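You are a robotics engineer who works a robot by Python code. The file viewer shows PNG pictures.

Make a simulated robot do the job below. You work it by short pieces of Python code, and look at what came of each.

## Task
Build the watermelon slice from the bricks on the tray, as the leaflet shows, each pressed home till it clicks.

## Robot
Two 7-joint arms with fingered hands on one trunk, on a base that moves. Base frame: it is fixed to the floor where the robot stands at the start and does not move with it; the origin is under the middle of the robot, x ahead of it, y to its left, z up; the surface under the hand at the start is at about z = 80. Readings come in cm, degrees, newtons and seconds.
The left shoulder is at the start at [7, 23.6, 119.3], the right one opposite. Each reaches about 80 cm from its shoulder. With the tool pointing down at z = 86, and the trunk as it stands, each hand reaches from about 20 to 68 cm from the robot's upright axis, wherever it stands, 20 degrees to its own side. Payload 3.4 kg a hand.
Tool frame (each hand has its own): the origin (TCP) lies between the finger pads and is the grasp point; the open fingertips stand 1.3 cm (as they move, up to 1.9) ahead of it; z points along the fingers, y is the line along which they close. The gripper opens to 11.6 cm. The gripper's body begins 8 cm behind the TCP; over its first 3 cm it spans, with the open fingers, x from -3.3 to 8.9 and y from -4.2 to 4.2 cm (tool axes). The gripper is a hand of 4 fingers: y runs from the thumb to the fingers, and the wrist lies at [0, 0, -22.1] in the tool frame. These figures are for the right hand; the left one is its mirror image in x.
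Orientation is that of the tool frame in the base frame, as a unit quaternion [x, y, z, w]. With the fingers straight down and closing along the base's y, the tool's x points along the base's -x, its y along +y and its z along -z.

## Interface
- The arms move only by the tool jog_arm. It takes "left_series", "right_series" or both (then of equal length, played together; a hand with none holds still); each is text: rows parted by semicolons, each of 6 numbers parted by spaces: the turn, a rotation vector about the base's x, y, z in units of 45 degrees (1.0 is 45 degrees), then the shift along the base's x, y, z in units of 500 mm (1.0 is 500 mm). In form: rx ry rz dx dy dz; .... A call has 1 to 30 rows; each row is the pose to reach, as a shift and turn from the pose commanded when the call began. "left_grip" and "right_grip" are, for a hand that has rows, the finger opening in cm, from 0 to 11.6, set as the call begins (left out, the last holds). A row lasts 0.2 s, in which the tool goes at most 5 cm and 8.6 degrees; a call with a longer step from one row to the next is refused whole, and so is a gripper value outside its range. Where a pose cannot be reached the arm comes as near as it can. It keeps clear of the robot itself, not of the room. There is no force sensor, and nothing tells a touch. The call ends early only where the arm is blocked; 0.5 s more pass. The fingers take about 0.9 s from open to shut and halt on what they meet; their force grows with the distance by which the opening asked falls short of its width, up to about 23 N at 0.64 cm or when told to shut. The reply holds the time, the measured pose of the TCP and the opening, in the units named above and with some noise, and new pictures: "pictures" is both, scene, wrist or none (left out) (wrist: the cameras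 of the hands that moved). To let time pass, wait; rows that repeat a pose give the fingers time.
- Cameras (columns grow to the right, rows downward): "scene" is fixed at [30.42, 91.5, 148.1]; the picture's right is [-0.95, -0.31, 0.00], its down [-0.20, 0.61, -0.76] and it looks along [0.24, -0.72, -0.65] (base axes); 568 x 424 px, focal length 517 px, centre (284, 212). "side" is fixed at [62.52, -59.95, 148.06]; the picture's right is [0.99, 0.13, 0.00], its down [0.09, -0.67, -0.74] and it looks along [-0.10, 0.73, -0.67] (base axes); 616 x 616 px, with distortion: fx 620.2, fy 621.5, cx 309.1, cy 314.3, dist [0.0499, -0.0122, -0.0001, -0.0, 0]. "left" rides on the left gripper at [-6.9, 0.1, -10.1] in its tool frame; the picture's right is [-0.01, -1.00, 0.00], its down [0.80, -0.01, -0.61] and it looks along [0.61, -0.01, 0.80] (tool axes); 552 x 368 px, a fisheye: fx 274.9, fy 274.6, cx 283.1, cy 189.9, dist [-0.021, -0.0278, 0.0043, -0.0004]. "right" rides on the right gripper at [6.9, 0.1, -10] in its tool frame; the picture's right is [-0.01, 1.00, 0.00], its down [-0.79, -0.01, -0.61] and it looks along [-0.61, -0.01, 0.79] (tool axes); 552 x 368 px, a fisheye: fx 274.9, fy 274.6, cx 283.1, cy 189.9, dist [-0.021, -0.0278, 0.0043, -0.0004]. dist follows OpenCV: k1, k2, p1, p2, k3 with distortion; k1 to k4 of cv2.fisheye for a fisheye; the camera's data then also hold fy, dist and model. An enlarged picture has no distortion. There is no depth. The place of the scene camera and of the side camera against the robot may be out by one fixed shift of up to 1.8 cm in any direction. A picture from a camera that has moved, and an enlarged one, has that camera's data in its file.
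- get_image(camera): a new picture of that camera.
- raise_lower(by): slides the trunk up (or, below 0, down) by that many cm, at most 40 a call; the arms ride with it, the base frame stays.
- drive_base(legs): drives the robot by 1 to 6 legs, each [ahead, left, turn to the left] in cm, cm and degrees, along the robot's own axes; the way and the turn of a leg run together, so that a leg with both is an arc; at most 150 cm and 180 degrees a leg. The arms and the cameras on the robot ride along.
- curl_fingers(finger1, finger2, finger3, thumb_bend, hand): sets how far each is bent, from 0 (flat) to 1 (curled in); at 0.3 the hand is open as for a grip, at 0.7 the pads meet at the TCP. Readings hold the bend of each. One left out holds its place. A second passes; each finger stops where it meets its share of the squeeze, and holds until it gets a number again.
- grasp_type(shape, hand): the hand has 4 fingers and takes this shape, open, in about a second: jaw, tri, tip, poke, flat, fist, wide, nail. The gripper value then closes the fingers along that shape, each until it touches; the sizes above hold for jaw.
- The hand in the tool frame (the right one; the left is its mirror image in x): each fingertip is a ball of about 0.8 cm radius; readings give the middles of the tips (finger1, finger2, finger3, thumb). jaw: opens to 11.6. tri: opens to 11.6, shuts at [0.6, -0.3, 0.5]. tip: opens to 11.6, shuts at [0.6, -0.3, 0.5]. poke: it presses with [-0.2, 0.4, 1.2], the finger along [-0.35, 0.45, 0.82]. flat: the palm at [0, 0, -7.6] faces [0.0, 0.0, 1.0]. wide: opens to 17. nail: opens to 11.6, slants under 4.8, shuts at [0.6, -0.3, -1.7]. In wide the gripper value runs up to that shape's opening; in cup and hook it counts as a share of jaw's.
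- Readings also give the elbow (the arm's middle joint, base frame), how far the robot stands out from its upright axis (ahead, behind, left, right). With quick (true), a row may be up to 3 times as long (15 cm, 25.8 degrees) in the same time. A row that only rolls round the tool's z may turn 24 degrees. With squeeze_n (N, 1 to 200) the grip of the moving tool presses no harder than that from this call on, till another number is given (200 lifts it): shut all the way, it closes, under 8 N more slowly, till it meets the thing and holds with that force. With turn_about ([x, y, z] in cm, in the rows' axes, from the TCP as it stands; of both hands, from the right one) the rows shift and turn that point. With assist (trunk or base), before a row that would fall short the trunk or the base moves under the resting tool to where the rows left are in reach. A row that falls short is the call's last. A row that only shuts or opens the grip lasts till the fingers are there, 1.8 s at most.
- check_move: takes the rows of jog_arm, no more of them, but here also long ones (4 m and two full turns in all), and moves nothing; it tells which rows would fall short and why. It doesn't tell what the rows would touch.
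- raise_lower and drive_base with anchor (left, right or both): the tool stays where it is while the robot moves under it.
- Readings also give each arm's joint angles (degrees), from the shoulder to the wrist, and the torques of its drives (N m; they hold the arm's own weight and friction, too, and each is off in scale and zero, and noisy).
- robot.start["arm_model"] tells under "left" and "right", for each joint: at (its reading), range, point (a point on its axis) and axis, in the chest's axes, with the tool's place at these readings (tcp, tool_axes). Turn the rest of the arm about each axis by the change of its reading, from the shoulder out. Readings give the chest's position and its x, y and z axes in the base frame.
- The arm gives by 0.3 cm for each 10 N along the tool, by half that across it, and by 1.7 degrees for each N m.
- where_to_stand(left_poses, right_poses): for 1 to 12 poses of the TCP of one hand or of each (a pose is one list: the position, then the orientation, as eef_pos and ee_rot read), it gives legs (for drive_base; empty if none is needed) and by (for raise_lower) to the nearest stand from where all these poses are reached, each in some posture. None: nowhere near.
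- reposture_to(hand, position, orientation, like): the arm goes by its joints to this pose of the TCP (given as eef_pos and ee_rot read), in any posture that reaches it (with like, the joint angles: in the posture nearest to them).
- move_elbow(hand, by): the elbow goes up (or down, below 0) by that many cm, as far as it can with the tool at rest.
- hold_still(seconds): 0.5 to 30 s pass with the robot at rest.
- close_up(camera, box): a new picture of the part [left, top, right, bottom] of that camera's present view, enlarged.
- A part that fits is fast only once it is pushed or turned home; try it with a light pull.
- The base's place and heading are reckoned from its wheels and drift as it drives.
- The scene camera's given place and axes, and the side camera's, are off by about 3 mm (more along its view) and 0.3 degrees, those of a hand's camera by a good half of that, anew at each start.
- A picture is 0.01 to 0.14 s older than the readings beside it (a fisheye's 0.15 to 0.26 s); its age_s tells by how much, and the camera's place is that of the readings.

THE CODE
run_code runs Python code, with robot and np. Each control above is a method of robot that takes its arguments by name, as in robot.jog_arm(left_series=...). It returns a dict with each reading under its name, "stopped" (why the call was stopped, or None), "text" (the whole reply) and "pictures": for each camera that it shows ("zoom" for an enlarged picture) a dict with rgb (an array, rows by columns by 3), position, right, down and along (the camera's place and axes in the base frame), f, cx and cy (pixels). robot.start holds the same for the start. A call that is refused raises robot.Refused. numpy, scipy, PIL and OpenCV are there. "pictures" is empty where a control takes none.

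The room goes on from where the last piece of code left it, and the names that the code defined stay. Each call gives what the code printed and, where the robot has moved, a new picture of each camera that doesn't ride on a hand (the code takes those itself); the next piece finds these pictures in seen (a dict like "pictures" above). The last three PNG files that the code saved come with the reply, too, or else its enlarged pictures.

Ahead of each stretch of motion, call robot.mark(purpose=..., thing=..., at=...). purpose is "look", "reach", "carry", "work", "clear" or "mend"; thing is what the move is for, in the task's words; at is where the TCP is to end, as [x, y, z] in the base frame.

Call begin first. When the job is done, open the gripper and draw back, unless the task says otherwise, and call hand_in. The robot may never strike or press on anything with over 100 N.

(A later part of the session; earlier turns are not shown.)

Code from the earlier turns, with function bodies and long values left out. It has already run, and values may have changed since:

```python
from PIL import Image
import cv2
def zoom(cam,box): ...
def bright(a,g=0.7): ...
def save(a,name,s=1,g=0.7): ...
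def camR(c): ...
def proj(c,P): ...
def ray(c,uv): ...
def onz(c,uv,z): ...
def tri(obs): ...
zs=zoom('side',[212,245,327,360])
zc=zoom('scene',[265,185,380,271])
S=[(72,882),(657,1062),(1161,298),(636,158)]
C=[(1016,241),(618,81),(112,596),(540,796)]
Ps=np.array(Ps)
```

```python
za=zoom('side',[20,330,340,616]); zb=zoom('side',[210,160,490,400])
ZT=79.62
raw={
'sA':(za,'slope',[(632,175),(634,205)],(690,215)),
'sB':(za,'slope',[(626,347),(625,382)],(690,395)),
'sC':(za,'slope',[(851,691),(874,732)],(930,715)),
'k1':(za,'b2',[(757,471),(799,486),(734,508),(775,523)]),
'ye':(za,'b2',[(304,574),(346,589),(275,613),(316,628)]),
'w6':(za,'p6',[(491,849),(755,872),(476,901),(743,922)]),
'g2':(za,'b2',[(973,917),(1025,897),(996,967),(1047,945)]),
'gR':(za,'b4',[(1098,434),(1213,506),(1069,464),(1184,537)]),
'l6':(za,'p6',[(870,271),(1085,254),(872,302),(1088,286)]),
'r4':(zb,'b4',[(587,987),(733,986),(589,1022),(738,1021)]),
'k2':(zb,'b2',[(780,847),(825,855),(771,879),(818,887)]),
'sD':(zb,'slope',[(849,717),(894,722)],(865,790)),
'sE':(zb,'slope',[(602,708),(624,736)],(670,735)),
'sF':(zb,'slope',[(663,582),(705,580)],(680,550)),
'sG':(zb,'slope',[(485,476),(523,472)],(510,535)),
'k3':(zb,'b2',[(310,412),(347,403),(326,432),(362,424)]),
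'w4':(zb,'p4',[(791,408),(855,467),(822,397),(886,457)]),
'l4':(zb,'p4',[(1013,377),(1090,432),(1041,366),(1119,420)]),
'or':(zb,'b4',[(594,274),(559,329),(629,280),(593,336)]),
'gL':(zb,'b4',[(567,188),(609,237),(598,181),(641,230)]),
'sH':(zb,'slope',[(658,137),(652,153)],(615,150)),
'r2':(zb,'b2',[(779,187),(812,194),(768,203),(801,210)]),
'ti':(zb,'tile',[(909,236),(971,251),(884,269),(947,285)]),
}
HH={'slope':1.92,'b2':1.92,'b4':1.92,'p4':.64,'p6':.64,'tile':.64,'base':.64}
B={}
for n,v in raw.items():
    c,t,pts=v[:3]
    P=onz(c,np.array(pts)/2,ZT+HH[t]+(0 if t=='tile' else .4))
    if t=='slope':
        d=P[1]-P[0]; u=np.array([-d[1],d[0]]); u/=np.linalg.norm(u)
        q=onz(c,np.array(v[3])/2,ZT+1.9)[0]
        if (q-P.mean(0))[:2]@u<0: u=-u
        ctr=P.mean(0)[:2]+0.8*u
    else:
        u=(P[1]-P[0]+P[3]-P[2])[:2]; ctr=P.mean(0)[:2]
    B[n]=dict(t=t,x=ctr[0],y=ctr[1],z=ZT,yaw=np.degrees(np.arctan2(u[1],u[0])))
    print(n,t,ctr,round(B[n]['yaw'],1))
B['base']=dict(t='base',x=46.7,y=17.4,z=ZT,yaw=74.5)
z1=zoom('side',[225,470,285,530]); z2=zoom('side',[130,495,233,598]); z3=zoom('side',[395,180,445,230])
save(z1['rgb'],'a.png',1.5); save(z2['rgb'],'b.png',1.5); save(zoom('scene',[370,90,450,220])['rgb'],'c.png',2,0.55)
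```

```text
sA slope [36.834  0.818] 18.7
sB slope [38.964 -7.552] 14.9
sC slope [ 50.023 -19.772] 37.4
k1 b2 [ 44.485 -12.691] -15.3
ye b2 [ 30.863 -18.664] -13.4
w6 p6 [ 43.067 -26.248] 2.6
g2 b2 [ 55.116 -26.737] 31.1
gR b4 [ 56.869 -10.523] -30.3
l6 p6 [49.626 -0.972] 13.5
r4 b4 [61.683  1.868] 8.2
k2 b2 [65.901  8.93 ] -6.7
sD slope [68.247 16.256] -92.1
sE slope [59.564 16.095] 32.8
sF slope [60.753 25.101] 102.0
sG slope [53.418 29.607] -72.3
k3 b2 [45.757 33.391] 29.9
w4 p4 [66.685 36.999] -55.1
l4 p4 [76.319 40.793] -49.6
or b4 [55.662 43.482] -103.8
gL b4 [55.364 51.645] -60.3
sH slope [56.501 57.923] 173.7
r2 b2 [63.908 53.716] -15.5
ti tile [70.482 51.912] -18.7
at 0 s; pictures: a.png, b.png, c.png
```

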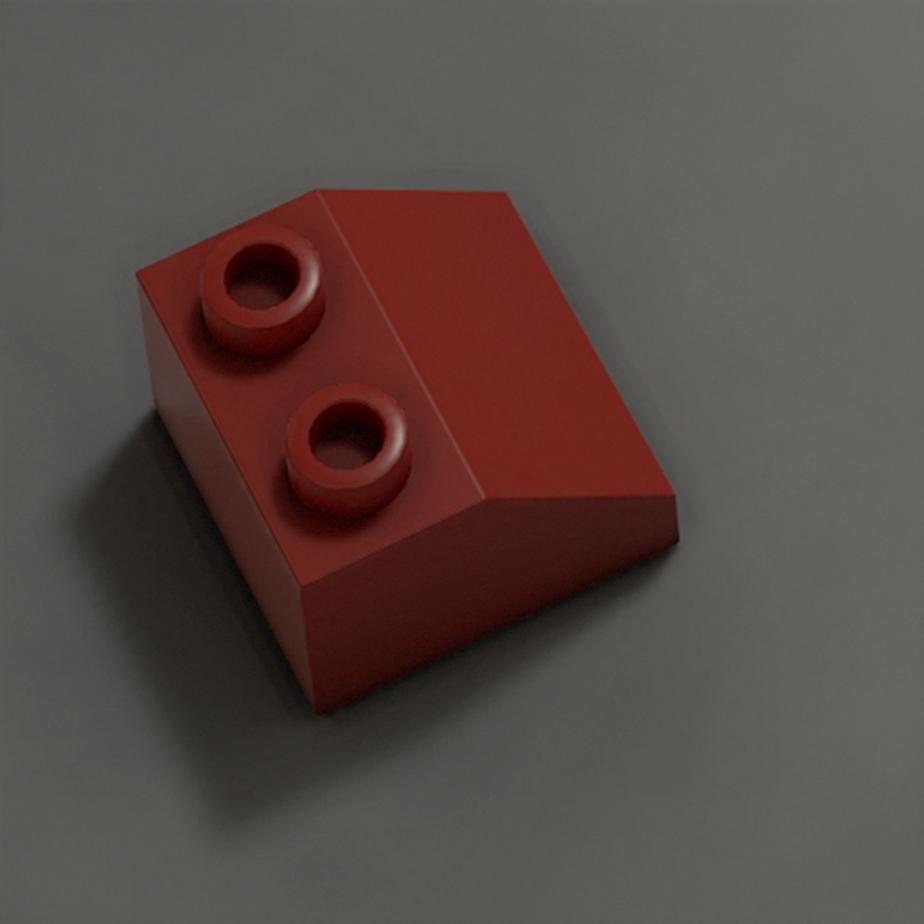

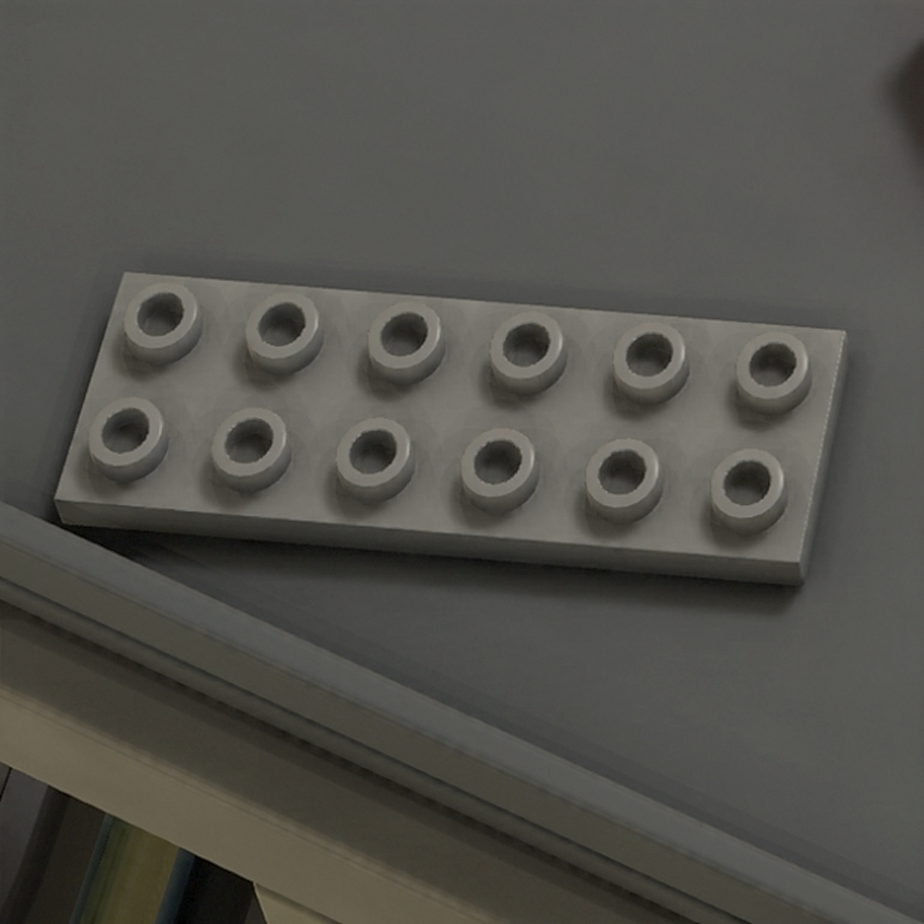

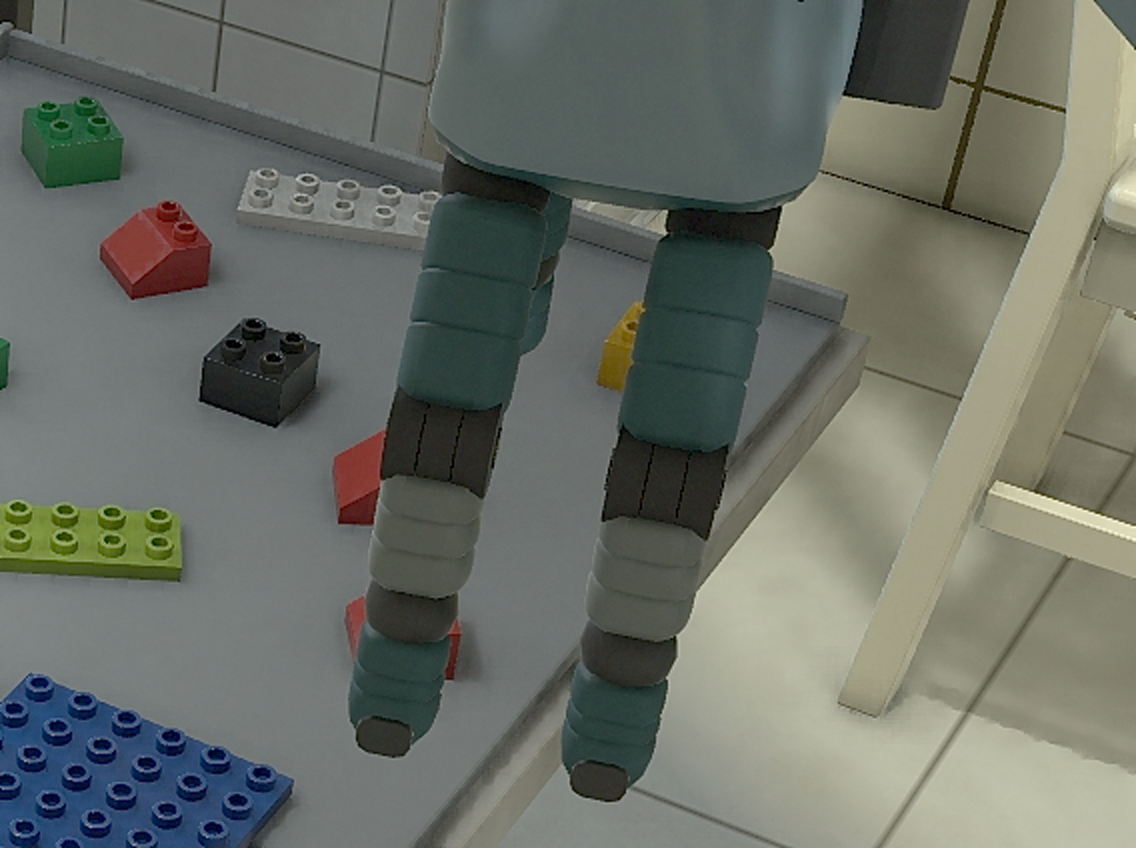

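```python
src=r'''
import numpy as np, cv2
from scipy.spatial.transform import Rotation as Rot
from scipy.optimize import least_squares
from scipy.ndimage import map_coordinates
DIM=dict(g=0.01,ro=0.47,ri=0.29,hs=0.38,toe=0.64,hb=1.92,hp=0.64)
NS={'slope':(2,2),'b2':(2,2),'b4':(4,2),'p4':(4,2),'p6':(6,2),'tile':(2,2),'base':(12,6)}
def hgt(t,D=DIM): return D['hb'] if t in('slope','b2','b4') else D['hp']
def studs(t):
    nx,ny=NS[t]
    if t=='tile': return np.zeros((0,2))
    if t=='slope': return np.array([[-.8,-.8],[-.8,.8]])
    return np.array([[(i-(nx-1)/2)*1.6,(j-(ny-1)/2)*1.6] for i in range(nx) for j in range(ny)])
def planes(t,D=DIM):
    nx,ny=NS[t]; a=nx*.8-D['g']; b=ny*.8-D['g']; h=hgt(t,D)
    pl=[[1,0,0,a],[-1,0,0,a],[0,1,0,b],[0,-1,0,b],[0,0,1,h],[0,0,-1,0]]
    if t=='slope':
        n=np.array([h-D['toe'],0,a]); n/=np.linalg.norm(n); pl.append([n[0],0,n[2],n[2]*h])
    return np.array(pl,float)
def model(t,D=DIM,step=0.16):
    nx,ny=NS[t]; a=nx*.8-D['g']; b=ny*.8-D['g']; h=hgt(t,D)
    prof=[(-a,0),(a,0),(a,D['toe']),(0,h),(-a,h)] if t=='slope' else [(-a,0),(a,0),(a,h),(-a,h)]
    nom=[(-nx*.8,0),(nx*.8,0),(nx*.8,.64),(0,1.92),(-nx*.8,1.92)] if t=='slope' else [(-nx*.8,0),(nx*.8,0),(nx*.8,hgt(t,dict(hb=1.92,hp=.64))),(-nx*.8,hgt(t,dict(hb=1.92,hp=.64)))]
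    P=[];T=[];K=[]
    def seg(p,q,L,k):
        p=np.array(p,float);q=np.array(q,float); n=max(2,int(round(L/step))); m=min(.12/L,.3)
        for s in np.linspace(m,1-m,n): P.append(p+(q-p)*s); T.append((q-p)/np.linalg.norm(q-p)); K.append(k)
    for i in range(len(prof)):
        p=prof[i];q=prof[(i+1)%len(prof)]; L=np.hypot(*(np.array(nom[i])-nom[(i+1)%len(prof)]))
        for y in(-b,b): seg((p[0],y,p[1]),(q[0],y,q[1]),L,1 if i==0 else 0)
        seg((p[0],-b,p[1]),(p[0],b,p[1]),ny*1.6,1 if p[1]==0 else 0)
    for s in studs(t):
        for r,n,k in((D['ri'],12,2),(D['ro'],12,3)):
            for th in np.arange(n)*2*np.pi/n+.13:
                P.append([s[0]+r*np.cos(th),s[1]+r*np.sin(th),h+D['hs']]); T.append([-np.sin(th),np.cos(th),0]); K.append(k)
    return np.array(P),np.array(T),np.array(K)
def bR(b):
    return b['R'] if 'R' in b else Rot.from_euler('z',b['yaw'],degrees=True).as_matrix()
def bp(b): return np.array([b['x'],b['y'],b['z']],float)
def hidden(Pw,o,b,D=DIM):
    R=bR(b); p=(Pw-bp(b))@R; oo=(o-bp(b))@R; d=oo-p; d/=np.linalg.norm(d,axis=1,keepdims=True)
    pl=planes(b['t'],D); num=(pl[:,3]-0.004)[None]-p@pl[:,:3].T; den=d@pl[:,:3].T
    with np.errstate(divide='ignore',invalid='ignore'): tt=num/den
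    t1=np.min(np.where(den>0,tt,1e9),1); t0=np.max(np.where(den<0,tt,0),1)
    hid=(t1>np.maximum(t0,0))&~np.any((den==0)&(num<0),1)
    S=studs(b['t']); h=hgt(b['t'],D)
    if len(S):
        dz=np.where(abs(d[:,2])<1e-6,1e-6,d[:,2]); ta=(h-p[:,2])/dz; tb=(h+D['hs']-.004-p[:,2])/dz
        lo=np.maximum(np.minimum(ta,tb),0); hi=np.maximum(ta,tb)
        rel=S[None]-p[:,None,:2]; dd=d[:,None,:2]; tc=(rel*dd).sum(2)/np.maximum((dd*dd).sum(2),1e-9)
        tc=np.clip(tc,lo[:,None],np.maximum(hi,lo)[:,None]); dist=np.linalg.norm(rel-dd*tc[...,None],axis=2)
        hid|=(hi>lo)&np.any(dist<D['ro']+.03,1)
    return hid
def prep(c):
    if '_im' not in c:
        a=(c['rgb'].astype(np.float32)/255)**0.8*255
        a=cv2.GaussianBlur(a,(0,0),0.9); g=a.mean(2)
        c['_im']=np.stack([g,1.5*(a[...,0]-g),1.5*(a[...,1]-g),1.5*(a[...,2]-g)])
    return c['_im']
def search(c,uv,n,rng,minstr=1.2):
    im=prep(c); s=np.arange(-rng-1,rng+1.01,0.5); tt=np.c_[-n[:,1],n[:,0]]
    prof=0
    for o in(-1.5,0,1.5):
        q=uv[:,None,:]+n[:,None,:]*s[None,:,None]+tt[:,None,:]*o-0.5
        prof=prof+np.stack([map_coordinates(ch,[q[...,1],q[...,0]],order=1,mode='nearest') for ch in im])/3
    g=np.sqrt(((prof[:,:,2:]-prof[:,:,:-2])**2).sum(0)); s=s[1:-1]
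    loc=np.zeros_like(g,bool); loc[:,1:-1]=(g[:,1:-1]>=g[:,:-2])&(g[:,1:-1]>=g[:,2:])
    sc=np.where(loc,g*np.exp(-.5*(s/(rng*.8))**2)[None],0); i=np.clip(sc.argmax(1),1,len(s)-2); k=np.arange(len(i))
    a,b_,c_=g[k,i-1],g[k,i],g[k,i+1]; off=s[i]+.5*np.clip(.5*(a-c_)/np.minimum(a-2*b_+c_,-1e-6),-1,1)
    return off,np.where(sc.max(1)>minstr,b_,0)
'''
open('fit.py','w').write(src); exec(src)
_M={}
def getmodel(t):
    k=(t,tuple(DIM.values()))
    if k not in _M: _M[k]=model(t,DIM)
    return _M[k]
def match(c,b,rng_cm,others=(),mask=None,minpx=2.0):
    P,T,K=getmodel(b['t']); R=bR(b); Pw=P@R.T+bp(b); o=np.array(c['position'])
    vis=~hidden(Pw,o,b)
    for ob in others:
        if ob is not b and np.linalg.norm(bp(ob)-bp(b))<16: vis&=~hidden(Pw,o,ob)
    if mask is not None: vis&=~mask(Pw,o)
    uv=proj(c,Pw); tv=proj(c,Pw+.01*T@R.T)-uv; tv/=np.linalg.norm(tv,axis=1,keepdims=True)+1e-12; n=np.c_[-tv[:,1],tv[:,0]]
    H,W=c['rgb'].shape[:2]; vis&=(uv[:,0]>4)&(uv[:,0]<W-4)&(uv[:,1]>4)&(uv[:,1]<H-4)
    idx=np.where(vis)[0]
    if len(idx)==0: return None
    ppc=c['f']/max((bp(b)-o)@camR(c)[2],1) if c.get('dist') is None else c['f']/np.linalg.norm(bp(b)-o)
    off,st=search(c,uv[idx],n[idx],max(minpx,rng_cm*ppc)); ok=st>0; 
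    w=np.sqrt(np.clip(st[ok]/6,0,1))*np.where(K[idx[ok]]==1,.6,1)
    return dict(idx=idx[ok],q=uv[idx[ok]]+n[idx[ok]]*off[ok,None],n=n[idx[ok]],w=w,ppc=ppc,nvis=len(idx),off=off[ok])
def draw(c,bs,s=1.5,others=None,g=0.65,col=(255,255,0)):
    a=cv2.resize(bright(c['rgb'],g),None,fx=s,fy=s,interpolation=cv2.INTER_CUBIC); o=np.array(c['position'])
    for b in bs:
        P,T,K=getmodel(b['t']); Pw=P@bR(b).T+bp(b); vis=~hidden(Pw,o,b)
        for ob in (others if others is not None else bs):
            if ob is not b and np.linalg.norm(bp(ob)-bp(b))<16: vis&=~hidden(Pw,o,ob)
        if vis.any():
            for u in proj(c,Pw[vis])*s-.5:
                if abs(u).max()<5000: cv2.circle(a,(int(round(u[0]*16)),int(round(u[1]*16))),14,col,-1,cv2.LINE_AA,4)
    return a
def moved(b,v,full=False):
    o=dict(b); o['x']+=v[0]; o['y']+=v[1]; o['z']+=v[2]
    if full or 'R' in b:
        o['R']=Rot.from_rotvec(np.radians(v[3:6])).as_matrix()@bR(b); o['yaw']=np.degrees(np.arctan2(o['R'][1,0],o['R'][0,0]))
    else: o['yaw']+=v[5]
    return o
def fit(b,cams,free=(0,1,5),rngs=(.3,.2,.12,.08,.05,.04),others=(),mask=None,prior=None):
    full=3 in free or 4 in free; b0=dict(b); tot=np.zeros(6); free=list(free)
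    oth=[o for o in others if o is not b]
    for rg in rngs:
        ms=[(c,match(c,b,rg,oth,mask)) for c in cams]; ms=[(c,m) for c,m in ms if m is not None and len(m['idx'])]
        P=getmodel(b['t'])[0]
        def res(x):
            v=np.zeros(6); v[free]=x; bb=moved(b,v,full); R=bR(bb); out=[]
            for c,m in ms: out.append(((proj(c,P[m['idx']]@R.T+bp(bb))-m['q'])*m['n']).sum(1)*m['w']/max(1,rg*m['ppc']/4))
            if prior is not None: out.append(((tot+v)/np.array(prior))[free])
            return np.concatenate(out)
        r=least_squares(res,np.zeros(len(free)),loss='cauchy',f_scale=0.8,x_scale=np.array([.1,.1,.1,1,1,1])[free])
        v=np.zeros(6); v[free]=r.x; b=moved(b,v,full); tot+=v
    b['q']=[(int((abs(m['off'])<max(1,.02*m['ppc'])).sum()),m['nvis']) for c,m in ms]
    return b
FULL={k:{a:b for a,b in robot.start['pictures'][k].items() if a!='rgb'} for k in ('scene','side')}
SZ={'scene':(568,424),'side':(616,616),'left':(552,368),'right':(552,368)}
def boxat(cam,c,P,k=6.):
    W,H=SZ[cam]; u=proj(c,P)[0]; w,h=W/k/2,H/k/2
    u[0]=np.clip(u[0],w,W-w); u[1]=np.clip(u[1],h,H-h)
    return [u[0]-w,u[1]-h,u[0]+w,u[1]+h]
b=fit(B['sC'],[z1]); print(b); b2=fit(B['w6'],[z2]); print(b2)
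Image.fromarray(draw(z1,[b])).save('a.png'); Image.fromarray(draw(z2,[b2])).save('b.png')
b3=fit(B['base'],[zs],rngs=(.5,.4,.3,.2,.1,.05),free=(0,1,2,5)); print(b3); Image.fromarray(draw(zs,[b3],2)).save('c.png')
```

```text
{'t': 'slope', 'x': np.float64(50.036309414376014), 'y': np.float64(-19.77011657098079), 'z': np.float64(79.62), 'yaw': np.float64(36.399504886147334), 'q': [(196, 222)]}
{'t': 'p6', 'x': np.float64(43.05042179324638), 'y': np.float64(-26.254899448541284), 'z': np.float64(79.62), 'yaw': np.float64(2.6755867845932237), 'q': [(421, 540)]}
{'t': 'base', 'x': np.float64(46.23653550205889), 'y': np.float64(18.840274419819053), 'z': np.float64(78.51538694574435), 'yaw': np.float64(73.68071199870089), 'q': [(538, 2253)]}
at 0 s; pictures: a.png, b.png, c.png
```

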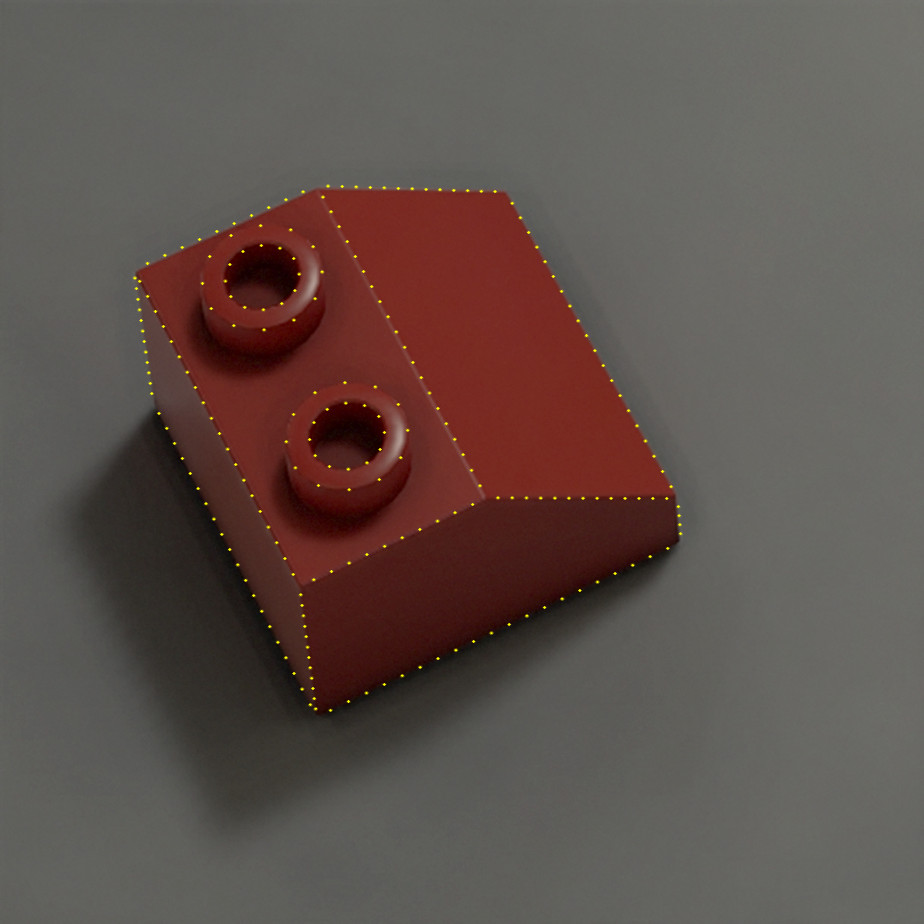

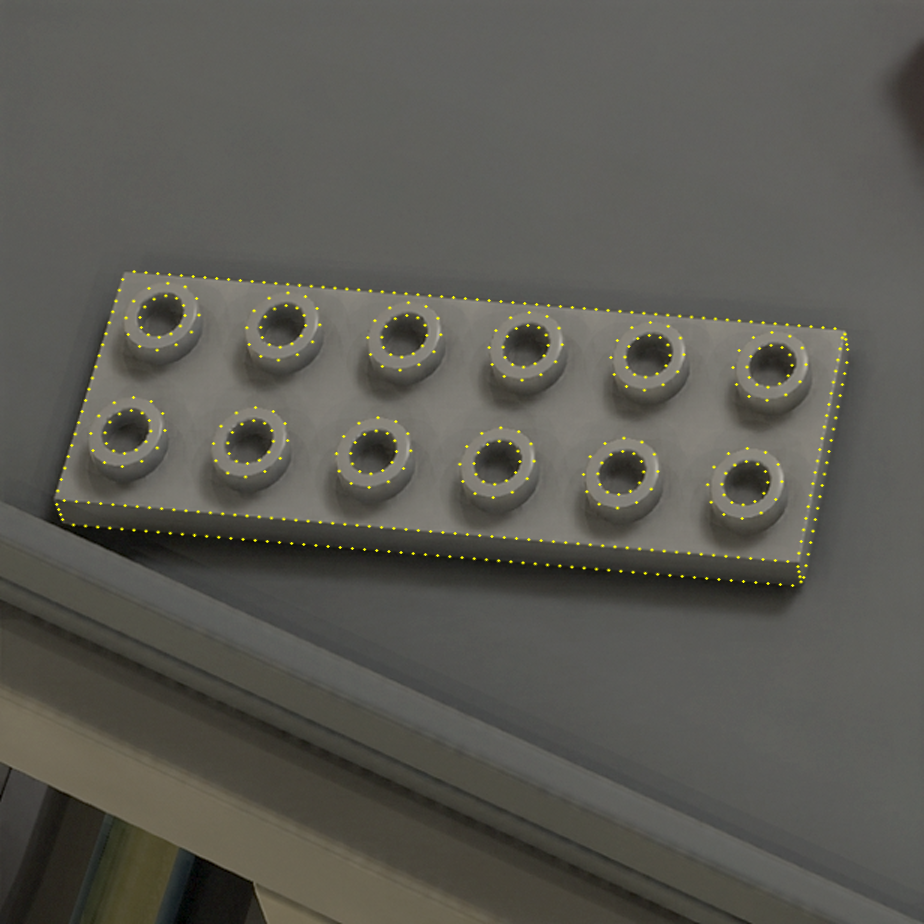

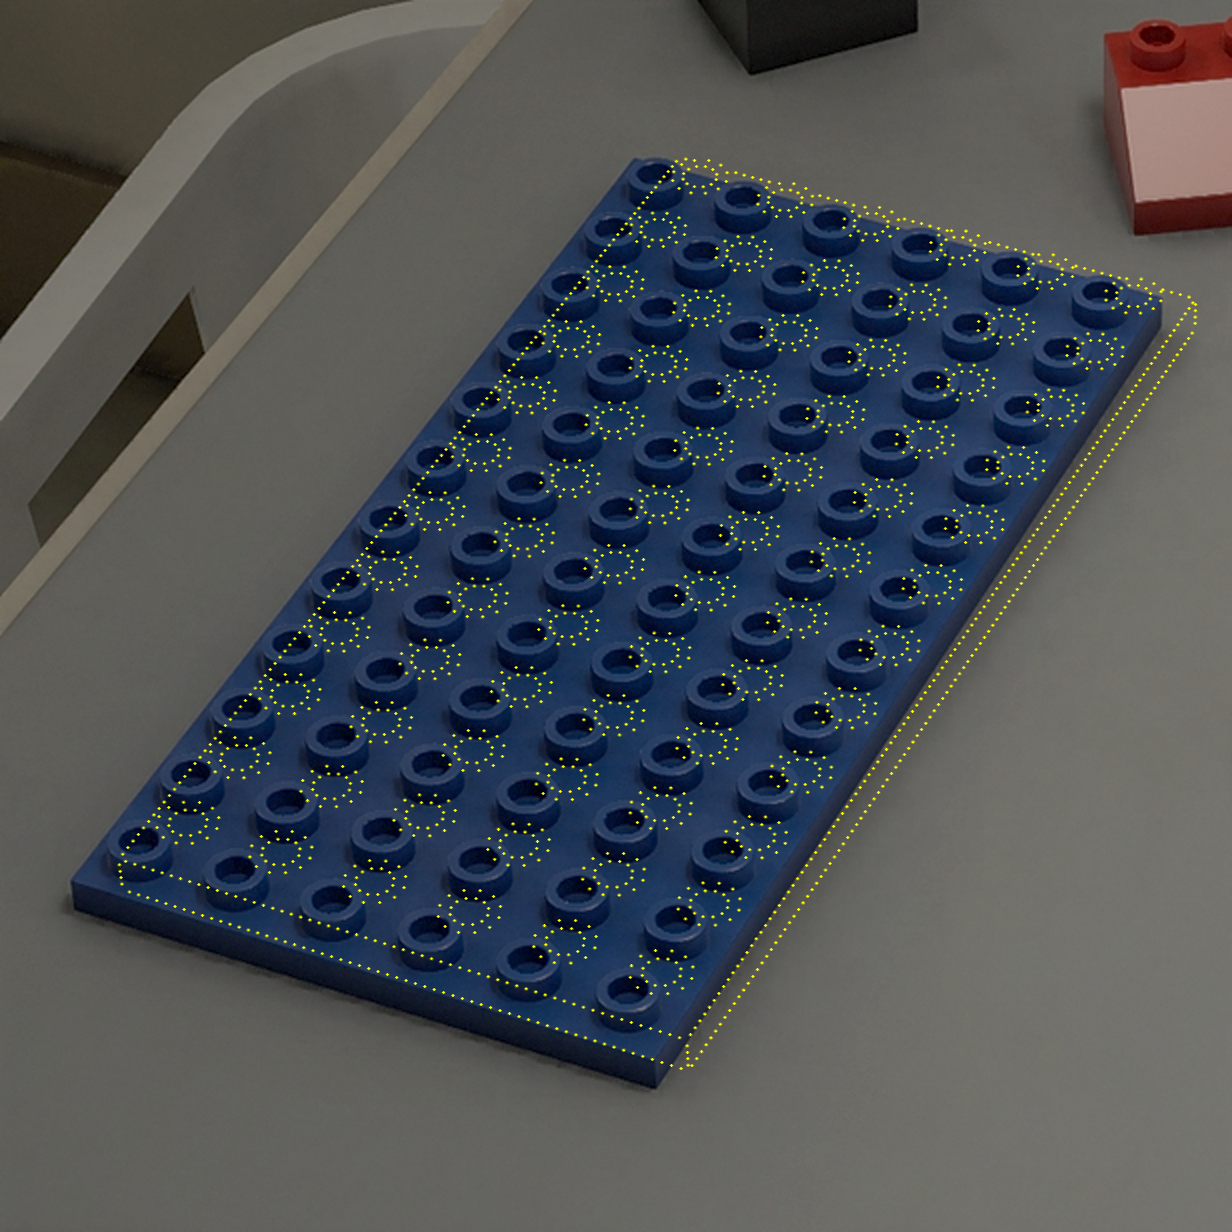

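```python
def grads(c,sig):
    k='_g%.1f'%sig
    if k not in c:
        im=prep(c); gx=[];gy=[]
        for ch in im:
            s=cv2.GaussianBlur(ch,(0,0),sig); gx.append(cv2.Sobel(s,cv2.CV_32F,1,0)/8); gy.append(cv2.Sobel(s,cv2.CV_32F,0,1)/8)
        gx=np.array(gx);gy=np.array(gy); c[k]=((gx*gx).sum(0),(gx*gy).sum(0),(gy*gy).sum(0))
    return c[k]
def coarse(b,cams,span=1.2,step=0.06,others=(),mask=None,axes=None):
    g=np.arange(-span,span+1e-6,step); U,V=np.meshgrid(g,g); 
    ax=np.array(axes if axes is not None else [[1,0,0],[0,1,0]],float)
    Dv=U.ravel()[:,None]*ax[0]+V.ravel()[:,None]*ax[1]; sc=np.zeros(len(Dv))
    P,T,K=getmodel(b['t']); R=bR(b); Pw=P@R.T+bp(b)
    for c in cams:
        o=np.array(c['position']); vis=~hidden(Pw,o,b)
        for ob in others:
            if ob is not b and np.linalg.norm(bp(ob)-bp(b))<16: vis&=~hidden(Pw,o,ob)
        if mask is not None: vis&=~mask(Pw,o)
        idx=np.where(vis)[0]
        if len(idx)==0: continue
        idx=idx[::max(1,len(idx)//300)]
        uv=proj(c,Pw[idx]); tv=proj(c,Pw[idx]+.01*T[idx]@R.T)-uv; tv/=np.linalg.norm(tv,axis=1,keepdims=True); n=np.c_[-tv[:,1],tv[:,0]]
        ppc=c['f']/np.linalg.norm(bp(b)-o); xx,xy,yy=grads(c,max(1.,round(step*ppc*.6,1))); H,W=xx.shape
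        q=proj(c,(Pw[idx][None]+Dv[:,None]).reshape(-1,3)).reshape(len(Dv),len(idx),2)
        ins=(q[...,0]>0)&(q[...,0]<W-1)&(q[...,1]>0)&(q[...,1]<H-1); i=np.clip(q[...,1].astype(int),0,H-1); j=np.clip(q[...,0].astype(int),0,W-1)
        e=np.sqrt(np.maximum(xx[i,j]*n[:,0]**2+2*xy[i,j]*n[:,0]*n[:,1]+yy[i,j]*n[:,1]**2,0)); e2=np.sqrt(np.maximum(xx[i,j]*n[:,1]**2-2*xy[i,j]*n[:,0]*n[:,1]+yy[i,j]*n[:,0]**2,0))
        sc+=((np.sqrt(e)-np.sqrt(e2))*ins).sum(1)
    v=Dv[sc.argmax()]; return moved(b,np.r_[v,0,0,0])
B['base'].update(x=45.95,y=17.35)
st=robot.hold_still(seconds=0.5) if False else robot.start
OBS=[]
for n,b in B.items():
    for cam in ('side','scene','right','left'):
        c0=robot.start['pictures'][cam]; ctr=bp(b)+[0,0,1]; u=proj(c0,ctr)[0]; W,H=SZ[cam]
        if not(10<u[0]<W-10 and 10<u[1]<H-10): continue
        if cam in('right','left') and np.hypot(u[0]-283,u[1]-190)>235: continue
        k=6 if n!='base' else {'side':5,'scene':4.5,'right':3,'left':3}[cam]
        if cam=='side' and n in('w6',): k=5.5
        z=zoom(cam,boxat(cam,c0,ctr,k))
        bb=fit(coarse(b,[z],span=1.5 if cam!='side' else .4,step=.08),[z],rngs=(.15,.1,.06,.04))
        OBS.append((n,cam,z,bb)); print(n,cam,np.array([bb['x']-b['x'],bb['y']-b['y'],bb['yaw']-b['yaw']]),bb['q'])
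print({a:b for a,b in OBS[2][2].items() if a!='rgb' and a[0]!='_'})
```

```text
sA side [-0.004  0.024 -0.397] [(172, 210)]
sA scene [ 0.804  0.312 -1.933] [(84, 208)]
sA right [ 1.169 -0.702 -0.908] [(127, 222)]
sB side [-0.01   0.016 -0.118] [(170, 211)]
sB scene [ 0.749  0.374 -0.941] [(94, 208)]
sB right [ 1.164 -0.948  0.128] [(132, 222)]
sC side [ 0.018 -0.002 -1.024] [(200, 222)]
sC scene [ 0.664  0.389 -1.804] [(182, 208)]
sC right [ 1.479 -1.189 -0.662] [(76, 191)]
k1 side [-0.023  0.008  0.24 ] [(199, 252)]
k1 scene [0.672 0.358 0.045] [(206, 240)]
k1 right [ 1.337 -1.088 -0.018] [(149, 252)]
ye side [-0.016 -0.005  0.154] [(225, 252)]
ye scene [ 0.734  0.596 -0.21 ] [(76, 240)]
ye right [ 0.987 -1.212  0.303] [(120, 252)]
w6 side [-0.019 -0.006  0.032] [(442, 540)]
w6 scene [ 0.654  0.563 -0.502] [(364, 503)]
w6 right [ 1.17  -1.356  0.198] [(368, 540)]
g2 side [ 0.004 -0.013  1.87 ] [(203, 252)]
g2 scene [0.592 0.389 1.288] [(204, 240)]
g2 right [-0.214 -1.529 -0.53 ] [(36, 245)]
gR side [-0.01   0.057  0.337] [(343, 408)]
gR scene [ 0.627  0.265 -0.262] [(355, 381)]
gR right [ 1.526 -0.934  0.086] [(174, 358)]
l6 side [-0.007  0.042  0.136] [(405, 499)]
l6 scene [ 0.711  0.232 -0.424] [(451, 483)]
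l6 right [ 1.326 -0.797  0.167] [(288, 540)]
r4 side [ 0.004  0.074 -0.359] [(339, 395)]
r4 scene [ 0.68   0.096 -0.715] [(356, 386)]
r4 right [ 0.178 -0.845 -0.804] [(134, 408)]
k2 side [ 0.039  0.051 -0.958] [(204, 244)]
k2 scene [ 0.725 -0.024 -1.224] [(215, 243)]
k2 right [ 0.473 -0.302 -0.962] [(59, 249)]
sD side [-0.032  0.067 -2.483] [(160, 176)]
sD scene [ 0.683 -0.105 -2.766] [(202, 214)]
sD right [ 1.437 -0.236 -2.108] [(92, 211)]
sE side [0.024 0.11  0.401] [(203, 219)]
sE scene [ 0.764  0.041 -0.179] [(202, 209)]
sE right [ 1.54  -0.347  0.224] [(90, 222)]
sF side [0.014 0.05  0.454] [(176, 184)]
sF scene [ 0.789 -0.11   0.382] [(154, 205)]
sF right [ 1.508 -0.096  1.241] [(63, 220)]
sG side [ 0.011  0.036 -1.083] [(148, 203)]
sG scene [ 0.825 -0.094 -1.444] [(190, 215)]
sG right [-1.03  -1.579  1.004] [(27, 214)]
k3 side [0.007 0.028 1.644] [(220, 241)]
k3 scene [ 0.871 -0.067  1.445] [(201, 246)]
k3 right [1.41  0.167 1.811] [(195, 252)]
w4 side [0.023 0.064 0.28 ] [(319, 364)]
w4 scene [ 0.853 -0.173  0.023] [(323, 337)]
w4 right [-0.936 -0.472 -1.273] [(27, 366)]
l4 side [ 0.032  0.088 -0.004] [(330, 358)]
l4 scene [ 0.889 -0.227 -0.299] [(361, 376)]
l4 right [ 1.161 -1.431 -1.601] [(23, 344)]
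or side [0.029 0.01  0.376] [(350, 396)]
or scene [ 0.885 -0.226  0.052] [(351, 408)]
or right [ 1.294 -1.105  0.532] [(217, 399)]
gL side [ 0.003  0.067 -0.89 ] [(354, 396)]
gL scene [ 0.916 -0.192 -0.974] [(314, 408)]
gL right [ 1.616  0.849 -0.539] [(245, 384)]
sH side [-0.003  0.09   0.867] [(187, 215)]
sH scene [ 0.924 -0.198  0.531] [(184, 214)]
r2 side [ 0.009  0.048 -0.351] [(229, 240)]
r2 scene [ 0.902 -0.262 -1.014] [(208, 252)]
r2 right [ 1.626  0.279 -1.901] [(100, 240)]
ti side [ 0.026 -0.036 -1.284] [(122, 132)]
ti scene [ 0.9   -0.27  -1.931] [(110, 132)]
ti right [-1.092  1.649 -1.518] [(48, 132)]
base side [-0.034 -0.024 -0.045] [(1701, 2253)]
base scene [ 0.762  0.023 -0.29 ] [(2087, 2254)]
base right [ 1.147 -0.484  0.15 ] [(1320, 2280)]
{'position': array([ 34.24,   1.66, 121.45]), 'right': array([ 0.009,  1.   , -0.001]), 'down': array([ 0.795, -0.007,  0.606]), 'along': array([ 0.606, -0.007, -0.795]), 'f': 1324.2, 'cx': 309.0, 'cy': 1185.1, 'age_s': 0.18}
at 0 s; pictures: 089_zoom.png, 090_zoom.png, 091_zoom.png
```

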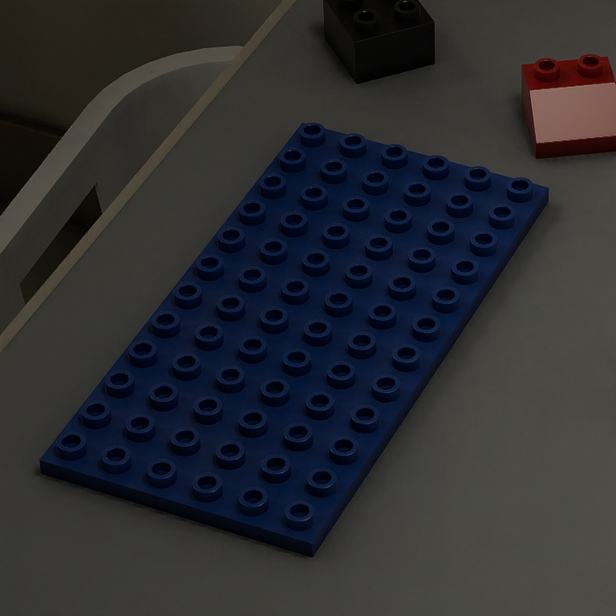

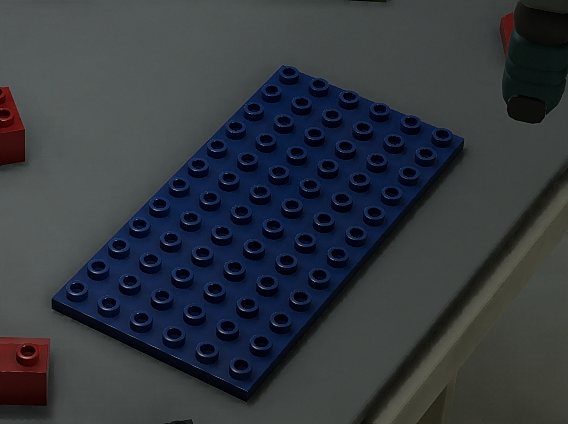

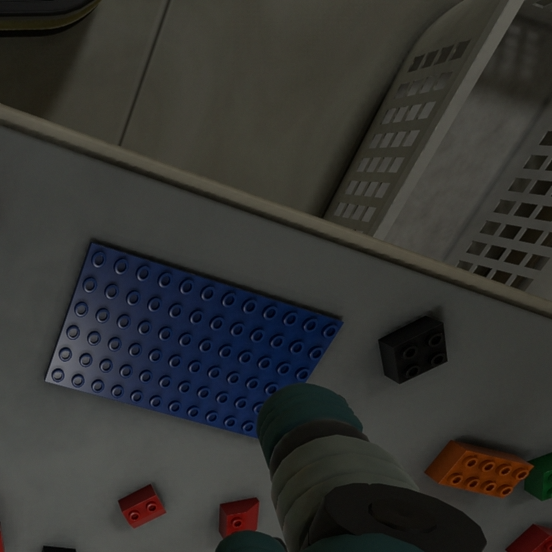

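```python
def corr(c,v):
    o=dict(c); R=Rot.from_rotvec(np.radians(v[3:6])).as_matrix(); M=camR(c)@R.T
    o['position']=np.array(c['position'])+v[:3]; o['right'],o['down'],o['along']=M
    return o
bad={('sA','scene'),('sB','scene'),('ye','scene'),('sC','right'),('g2','right'),('sG','right'),('w4','right'),('l4','right'),('ti','right'),('or','right'),('gL','right'),('r2','right'),('sF','right')}
use=[o for o in OBS if (o[0],o[1]) not in bad]
for o in use: prep(o[2])
names=list(B); cams=['side','scene','right','left']
CV={k:np.zeros(6) for k in cams}
from scipy.sparse import lil_matrix
def bundle(items,B,CV,ZT,dims=(),zfree=False):
    # items: (name,cam,pic,match)
    nb=len(names); x0=np.r_[np.concatenate([CV[k] for k in cams]),ZT,[DIM[d] for d in dims],np.concatenate([[B[n]['x'],B[n]['y'],B[n]['yaw']] for n in names])]
    o0=25+len(dims)
    def un(x):
        cv={k:x[6*i:6*i+6] for i,k in enumerate(cams)}; D=dict(DIM); D.update(dict(zip(dims,x[25:o0])))
        bb={n:dict(t=B[n]['t'],x=x[o0+3*i],y=x[o0+3*i+1],yaw=x[o0+3*i+2],z=x[24]) for i,n in enumerate(names)}
        return cv,D,bb
    cache={}
    def res(x):
        cv,D,bb=un(x); out=[]
        for n,cam,z,m in items:
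            key=(bb[n]['t'],tuple(D.values()))
            if key not in cache: cache[key]=model(bb[n]['t'],D)[0]
            P=cache[key][m['idx']]
            r=((proj(corr(z,cv[cam]),P@bR(bb[n]).T+bp(bb[n]))-m['q'])*m['n']).sum(1)*m['w']*(0.5 if cam in('left','right') else 1)*(.5 if n=='base' else 1)
            out.append(np.sign(r)*np.sqrt(np.log1p((r/.7)**2))*.7)
        out+= [cv['right'][:3]/.15,cv['right'][3:]/.17,cv['left'][:3]/.15,cv['left'][3:]/.17,cv['side'][3:]/.3,cv['scene'][3:]/.3,(cv['side'][:3]-cv['scene'][:3])/.6,cv['side'][:3]/1.5]
        return np.concatenate(out)
    r=least_squares(res,x0,x_scale='jac',max_nfev=25)
    return un(r.x),r
items=[]
for n,cam,z,bb in use:
    if (n,cam) in {('r4','right'),('k2','right')}: continue
    m=match(z,bb,.04)
    if m: items.append((n,cam,z,m))
import time; t=time.time()
(CV,D,B2),r=bundle(items,B,CV,ZT); print(time.time()-t,CV,B2['base'])
```

```text
36.10694718360901 {'side': array([ 0.896, -0.688,  0.81 ,  0.044, -0.057, -0.07 ]), 'scene': array([ 0.494, -0.402,  1.225, -0.148,  0.351,  0.111]), 'right': array([ 0.004,  0.008,  0.003, -0.077, -0.088, -0.096]), 'left': array([ 0., -0.,  0.,  0.,  0.,  0.])} {'t': 'base', 'x': np.float64(47.007433767872904), 'y': np.float64(16.512075801550395), 'yaw': np.float64(74.42916898809497), 'z': np.float64(80.64996280435054)}
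at 0 s; pictures: none, as the robot has not moved
```

```python
B=B2; ZT=B['base']['z']
zl=zoom('left',[380,0,552,130])
print({a:b for a,b in zl.items() if a!='rgb'})
cl=dict(robot.start['pictures']['left'])
Image.fromarray(draw(zl,list(B.values()),2)).save('a.png')
cr=corr(robot.start['pictures']['right'],CV['right'])
Image.fromarray(draw(cr,list(B.values()),2.5,g=1)).save('b.png')
items=[]
for n,cam,z,bb in use:
    m=match(corr(z,CV[cam]),B[n],.05,others=list(B.values()))
    if m: items.append((n,cam,z,m))
(CV,D,B2),r=bundle(items,B,CV,ZT,dims=('g','ro','ri','hs','toe','hb','hp')); print(CV,D,B2['base'])
for n,cam,z,m in items: print(n,cam,round(np.median(abs(m['off'])),2),end='; ')
```

```text
{'position': array([ 39.46,  36.72, 122.75]), 'right': array([ 0.008, -1.   , -0.001]), 'down': array([-0.794, -0.007,  0.608]), 'along': array([-0.608, -0.004, -0.794]), 'f': 288.8, 'cx': -67.4, 'cy': 619.1, 'age_s': 0.199}
{'side': array([ 0.672, -0.387,  0.682,  0.05 , -0.032, -0.076]), 'scene': array([ 0.399, -0.828,  1.049, -0.168,  0.322,  0.097]), 'right': array([ 0.002,  0.005, -0.001, -0.082,  0.067, -0.093]), 'left': array([ 0.,  0., -0.,  0.,  0., -0.])} {'g': np.float64(0.028720072923421505), 'ro': np.float64(0.45676843375069204), 'ri': np.float64(0.29017654348221167), 'hs': np.float64(0.41917520500466193), 'toe': np.float64(0.679344009924771), 'hb': np.float64(1.8867064402676856), 'hp': np.float64(0.6034106857154639)} {'t': 'base', 'x': np.float64(46.844163086898504), 'y': np.float64(16.45033546706432), 'yaw': np.float64(74.42854981340207), 'z': np.float64(80.86477283264358)}
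sA side 0.33; sA right 0.58; sB side 0.45; sB right 0.5; sC side 0.34; sC scene 0.3; k1 side 0.55; k1 scene 0.47; k1 right 0.48; ye side 0.53; ye right 0.45; w6 side 0.45; w6 scene 0.37; w6 right 0.43; g2 side 0.69; g2 scene 0.35; gR side 0.45; gR scene 0.36; gR right 0.78; l6 side 0.4; l6 scene 0.28; l6 right 0.68; r4 side 0.4; r4 scene 0.31; r4 right 0.9; k2 side 0.52; k2 scene 0.38; k2 right 1.03; sD side 0.25; sD scene 0.43; sD right 1.34; sE side 0.36; sE scene 0.41; sE right 0.68; sF side 0.33; sF scene 0.5; sG side 0.52; sG scene 0.34; k3 side 0.45; k3 scene 0.4; k3 right 1.17; w4 side 0.57; w4 scene 0.25; l4 side 0.45; l4 scene 0.25; or side 0.41; or scene 0.34; gL side 0.42; gL scene 0.46; sH side 0.19; sH scene 0.38; r2 side 0.41; r2 scene 0.47; ti side 0.67; ti scene 0.68; base side 0.47; base scene 0.44; base right 0.77;
at 0 s; pictures: a.png, b.png
```

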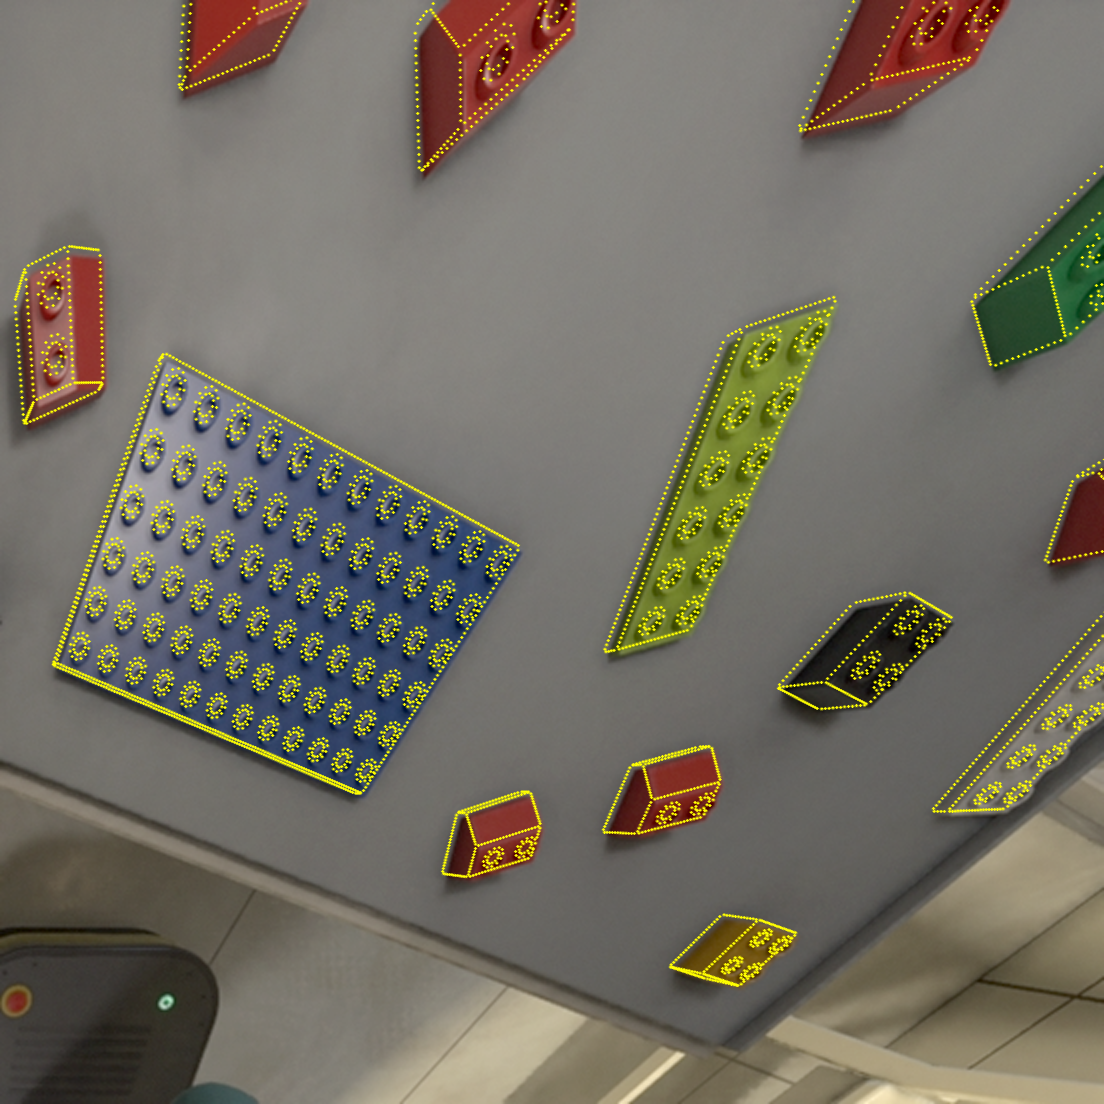

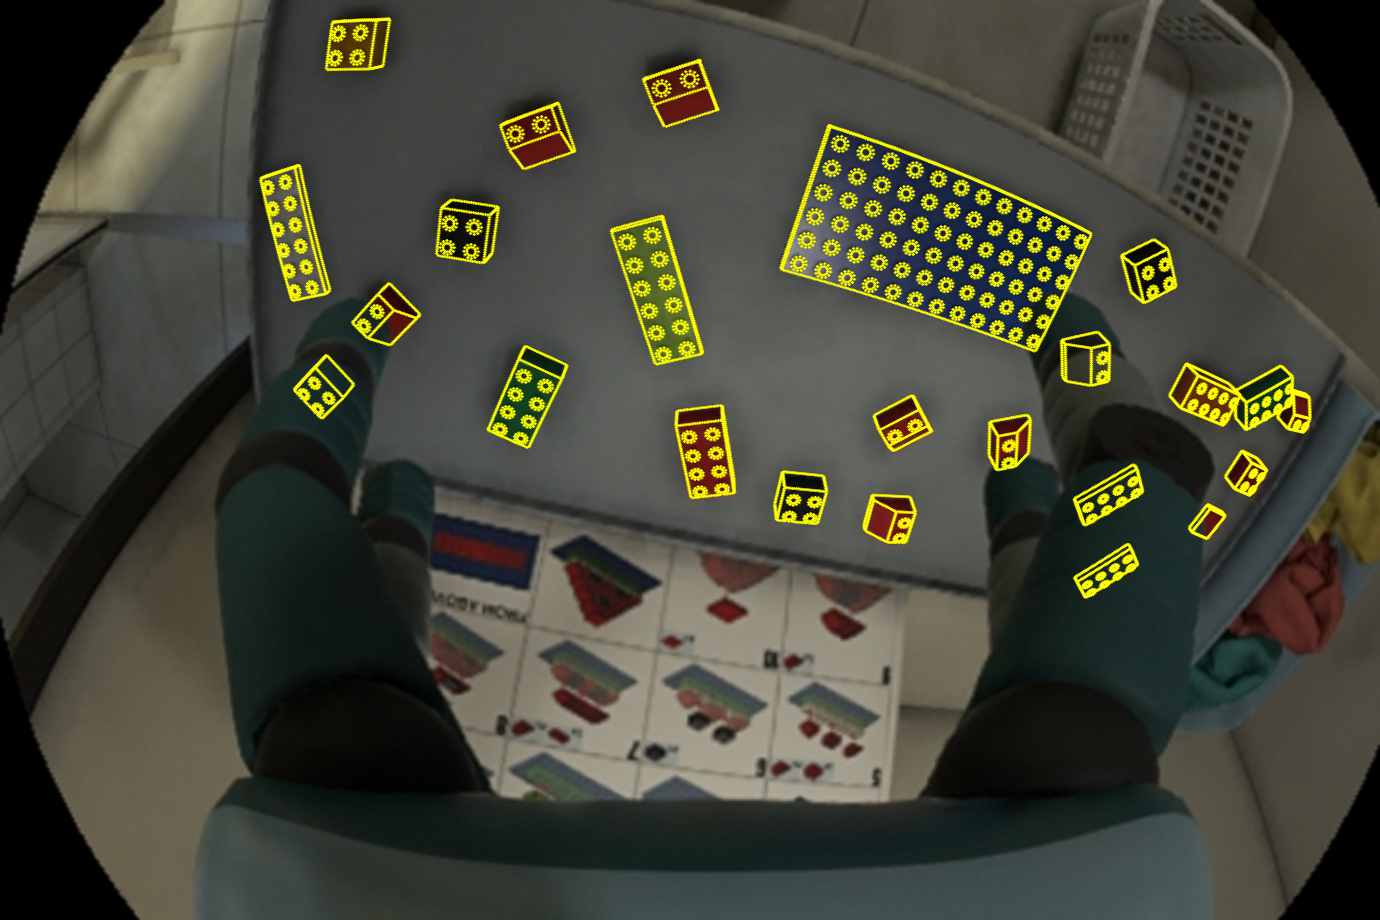

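```python
B=B2; ZT=B['base']['z']; DIM.update({k:round(float(v),3) for k,v in D.items()})
zl2=zoom('left',[385,0,470,50]); zl3=zoom('left',[465,0,535,80]); zl4=zoom('left',[500,80,552,130])
useL=[('base','left',zl2),('sA','left',zl3),('sB','left',zl3),('l6','left',zl3),('ye','left',zl4)]
for it in range(2):
    items=[]
    for o in use+useL:
        n,cam,z=o[:3]; prep(z)
        m=match(corr(z,CV[cam]),B[n],.05 if cam!='left' or it else .3,others=list(B.values()))
        if m and len(m['idx']): items.append((n,cam,z,m))
    (CV,D,B),r=bundle(items,B,CV,ZT,dims=('g','ro','ri','hs','toe','hb','hp') if it else ()); ZT=B['base']['z']; print(CV,D,B['base'])
for n,b in B.items(): print(n,b['t'],np.array([b['x'],b['y'],b['yaw']]))
Image.fromarray(draw(corr(zl2,CV['left']),list(B.values()),2)).save('a.png')
```

```text
{'side': array([ 0.658, -0.343,  0.711,  0.052, -0.032, -0.069]), 'scene': array([ 0.371, -0.798,  1.081, -0.168,  0.322,  0.103]), 'right': array([-0.022,  0.053,  0.018, -0.105,  0.058, -0.079]), 'left': array([ 0.024, -0.049, -0.019,  0.098, -0.027,  0.003])} {'g': 0.029, 'ro': 0.457, 'ri': 0.29, 'hs': 0.419, 'toe': 0.679, 'hb': 1.887, 'hp': 0.603} {'t': 'base', 'x': np.float64(46.82506106614949), 'y': np.float64(16.488116838720778), 'yaw': np.float64(74.44232926079248), 'z': np.float64(80.9016937036163)}
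{'side': array([ 0.682, -0.389,  0.766,  0.051, -0.035, -0.066]), 'scene': array([ 0.393, -0.852,  1.141, -0.166,  0.325,  0.107]), 'right': array([-0.007,  0.008,  0.067, -0.113,  0.046, -0.074]), 'left': array([ 0.009, -0.003, -0.069, -0.022, -0.114, -0.023])} {'g': np.float64(0.02891686711128354), 'ro': np.float64(0.4569709511944302), 'ri': np.float64(0.2900806622268196), 'hs': np.float64(0.42014149562832565), 'toe': np.float64(0.6767338891931325), 'hb': np.float64(1.885193586995474), 'hp': np.float64(0.6025060281447236)} {'t': 'base', 'x': np.float64(46.84817334048036), 'y': np.float64(16.43664857478673), 'yaw': np.float64(74.44687006913247), 'z': np.float64(80.95826827239769)}
sA slope [37.83   0.058 18.061]
sB slope [39.93  -8.261 14.611]
sC slope [ 50.91  -20.414  36.289]
k1 b2 [ 45.383 -13.376 -15.095]
ye b2 [ 31.873 -19.298 -13.184]
w6 p6 [ 43.971 -26.829   2.613]
g2 b2 [ 55.941 -27.34   32.93 ]
gR b4 [ 57.678 -11.175 -30.087]
l6 p6 [50.508 -1.697 13.609]
r4 b4 [62.488  1.139  7.789]
k2 b2 [66.714  8.13  -7.655]
sD slope [ 68.981  15.401 -94.597]
sE slope [60.42  15.305 33.221]
sF slope [ 61.597  24.188 102.586]
sG slope [ 54.323  28.652 -73.488]
k3 b2 [46.724 32.406 31.545]
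w4 p4 [ 67.517  36.046 -54.892]
l4 p4 [ 77.096  39.838 -49.81 ]
or b4 [  56.578   42.409 -103.45 ]
gL b4 [ 56.28   50.593 -61.145]
sH slope [ 57.4    56.861 174.5  ]
r2 b2 [ 64.76   52.632 -16.066]
ti tile [ 71.307  50.834 -20.235]
base base [46.848 16.437 74.447]
at 0 s; pictures: a.png
```

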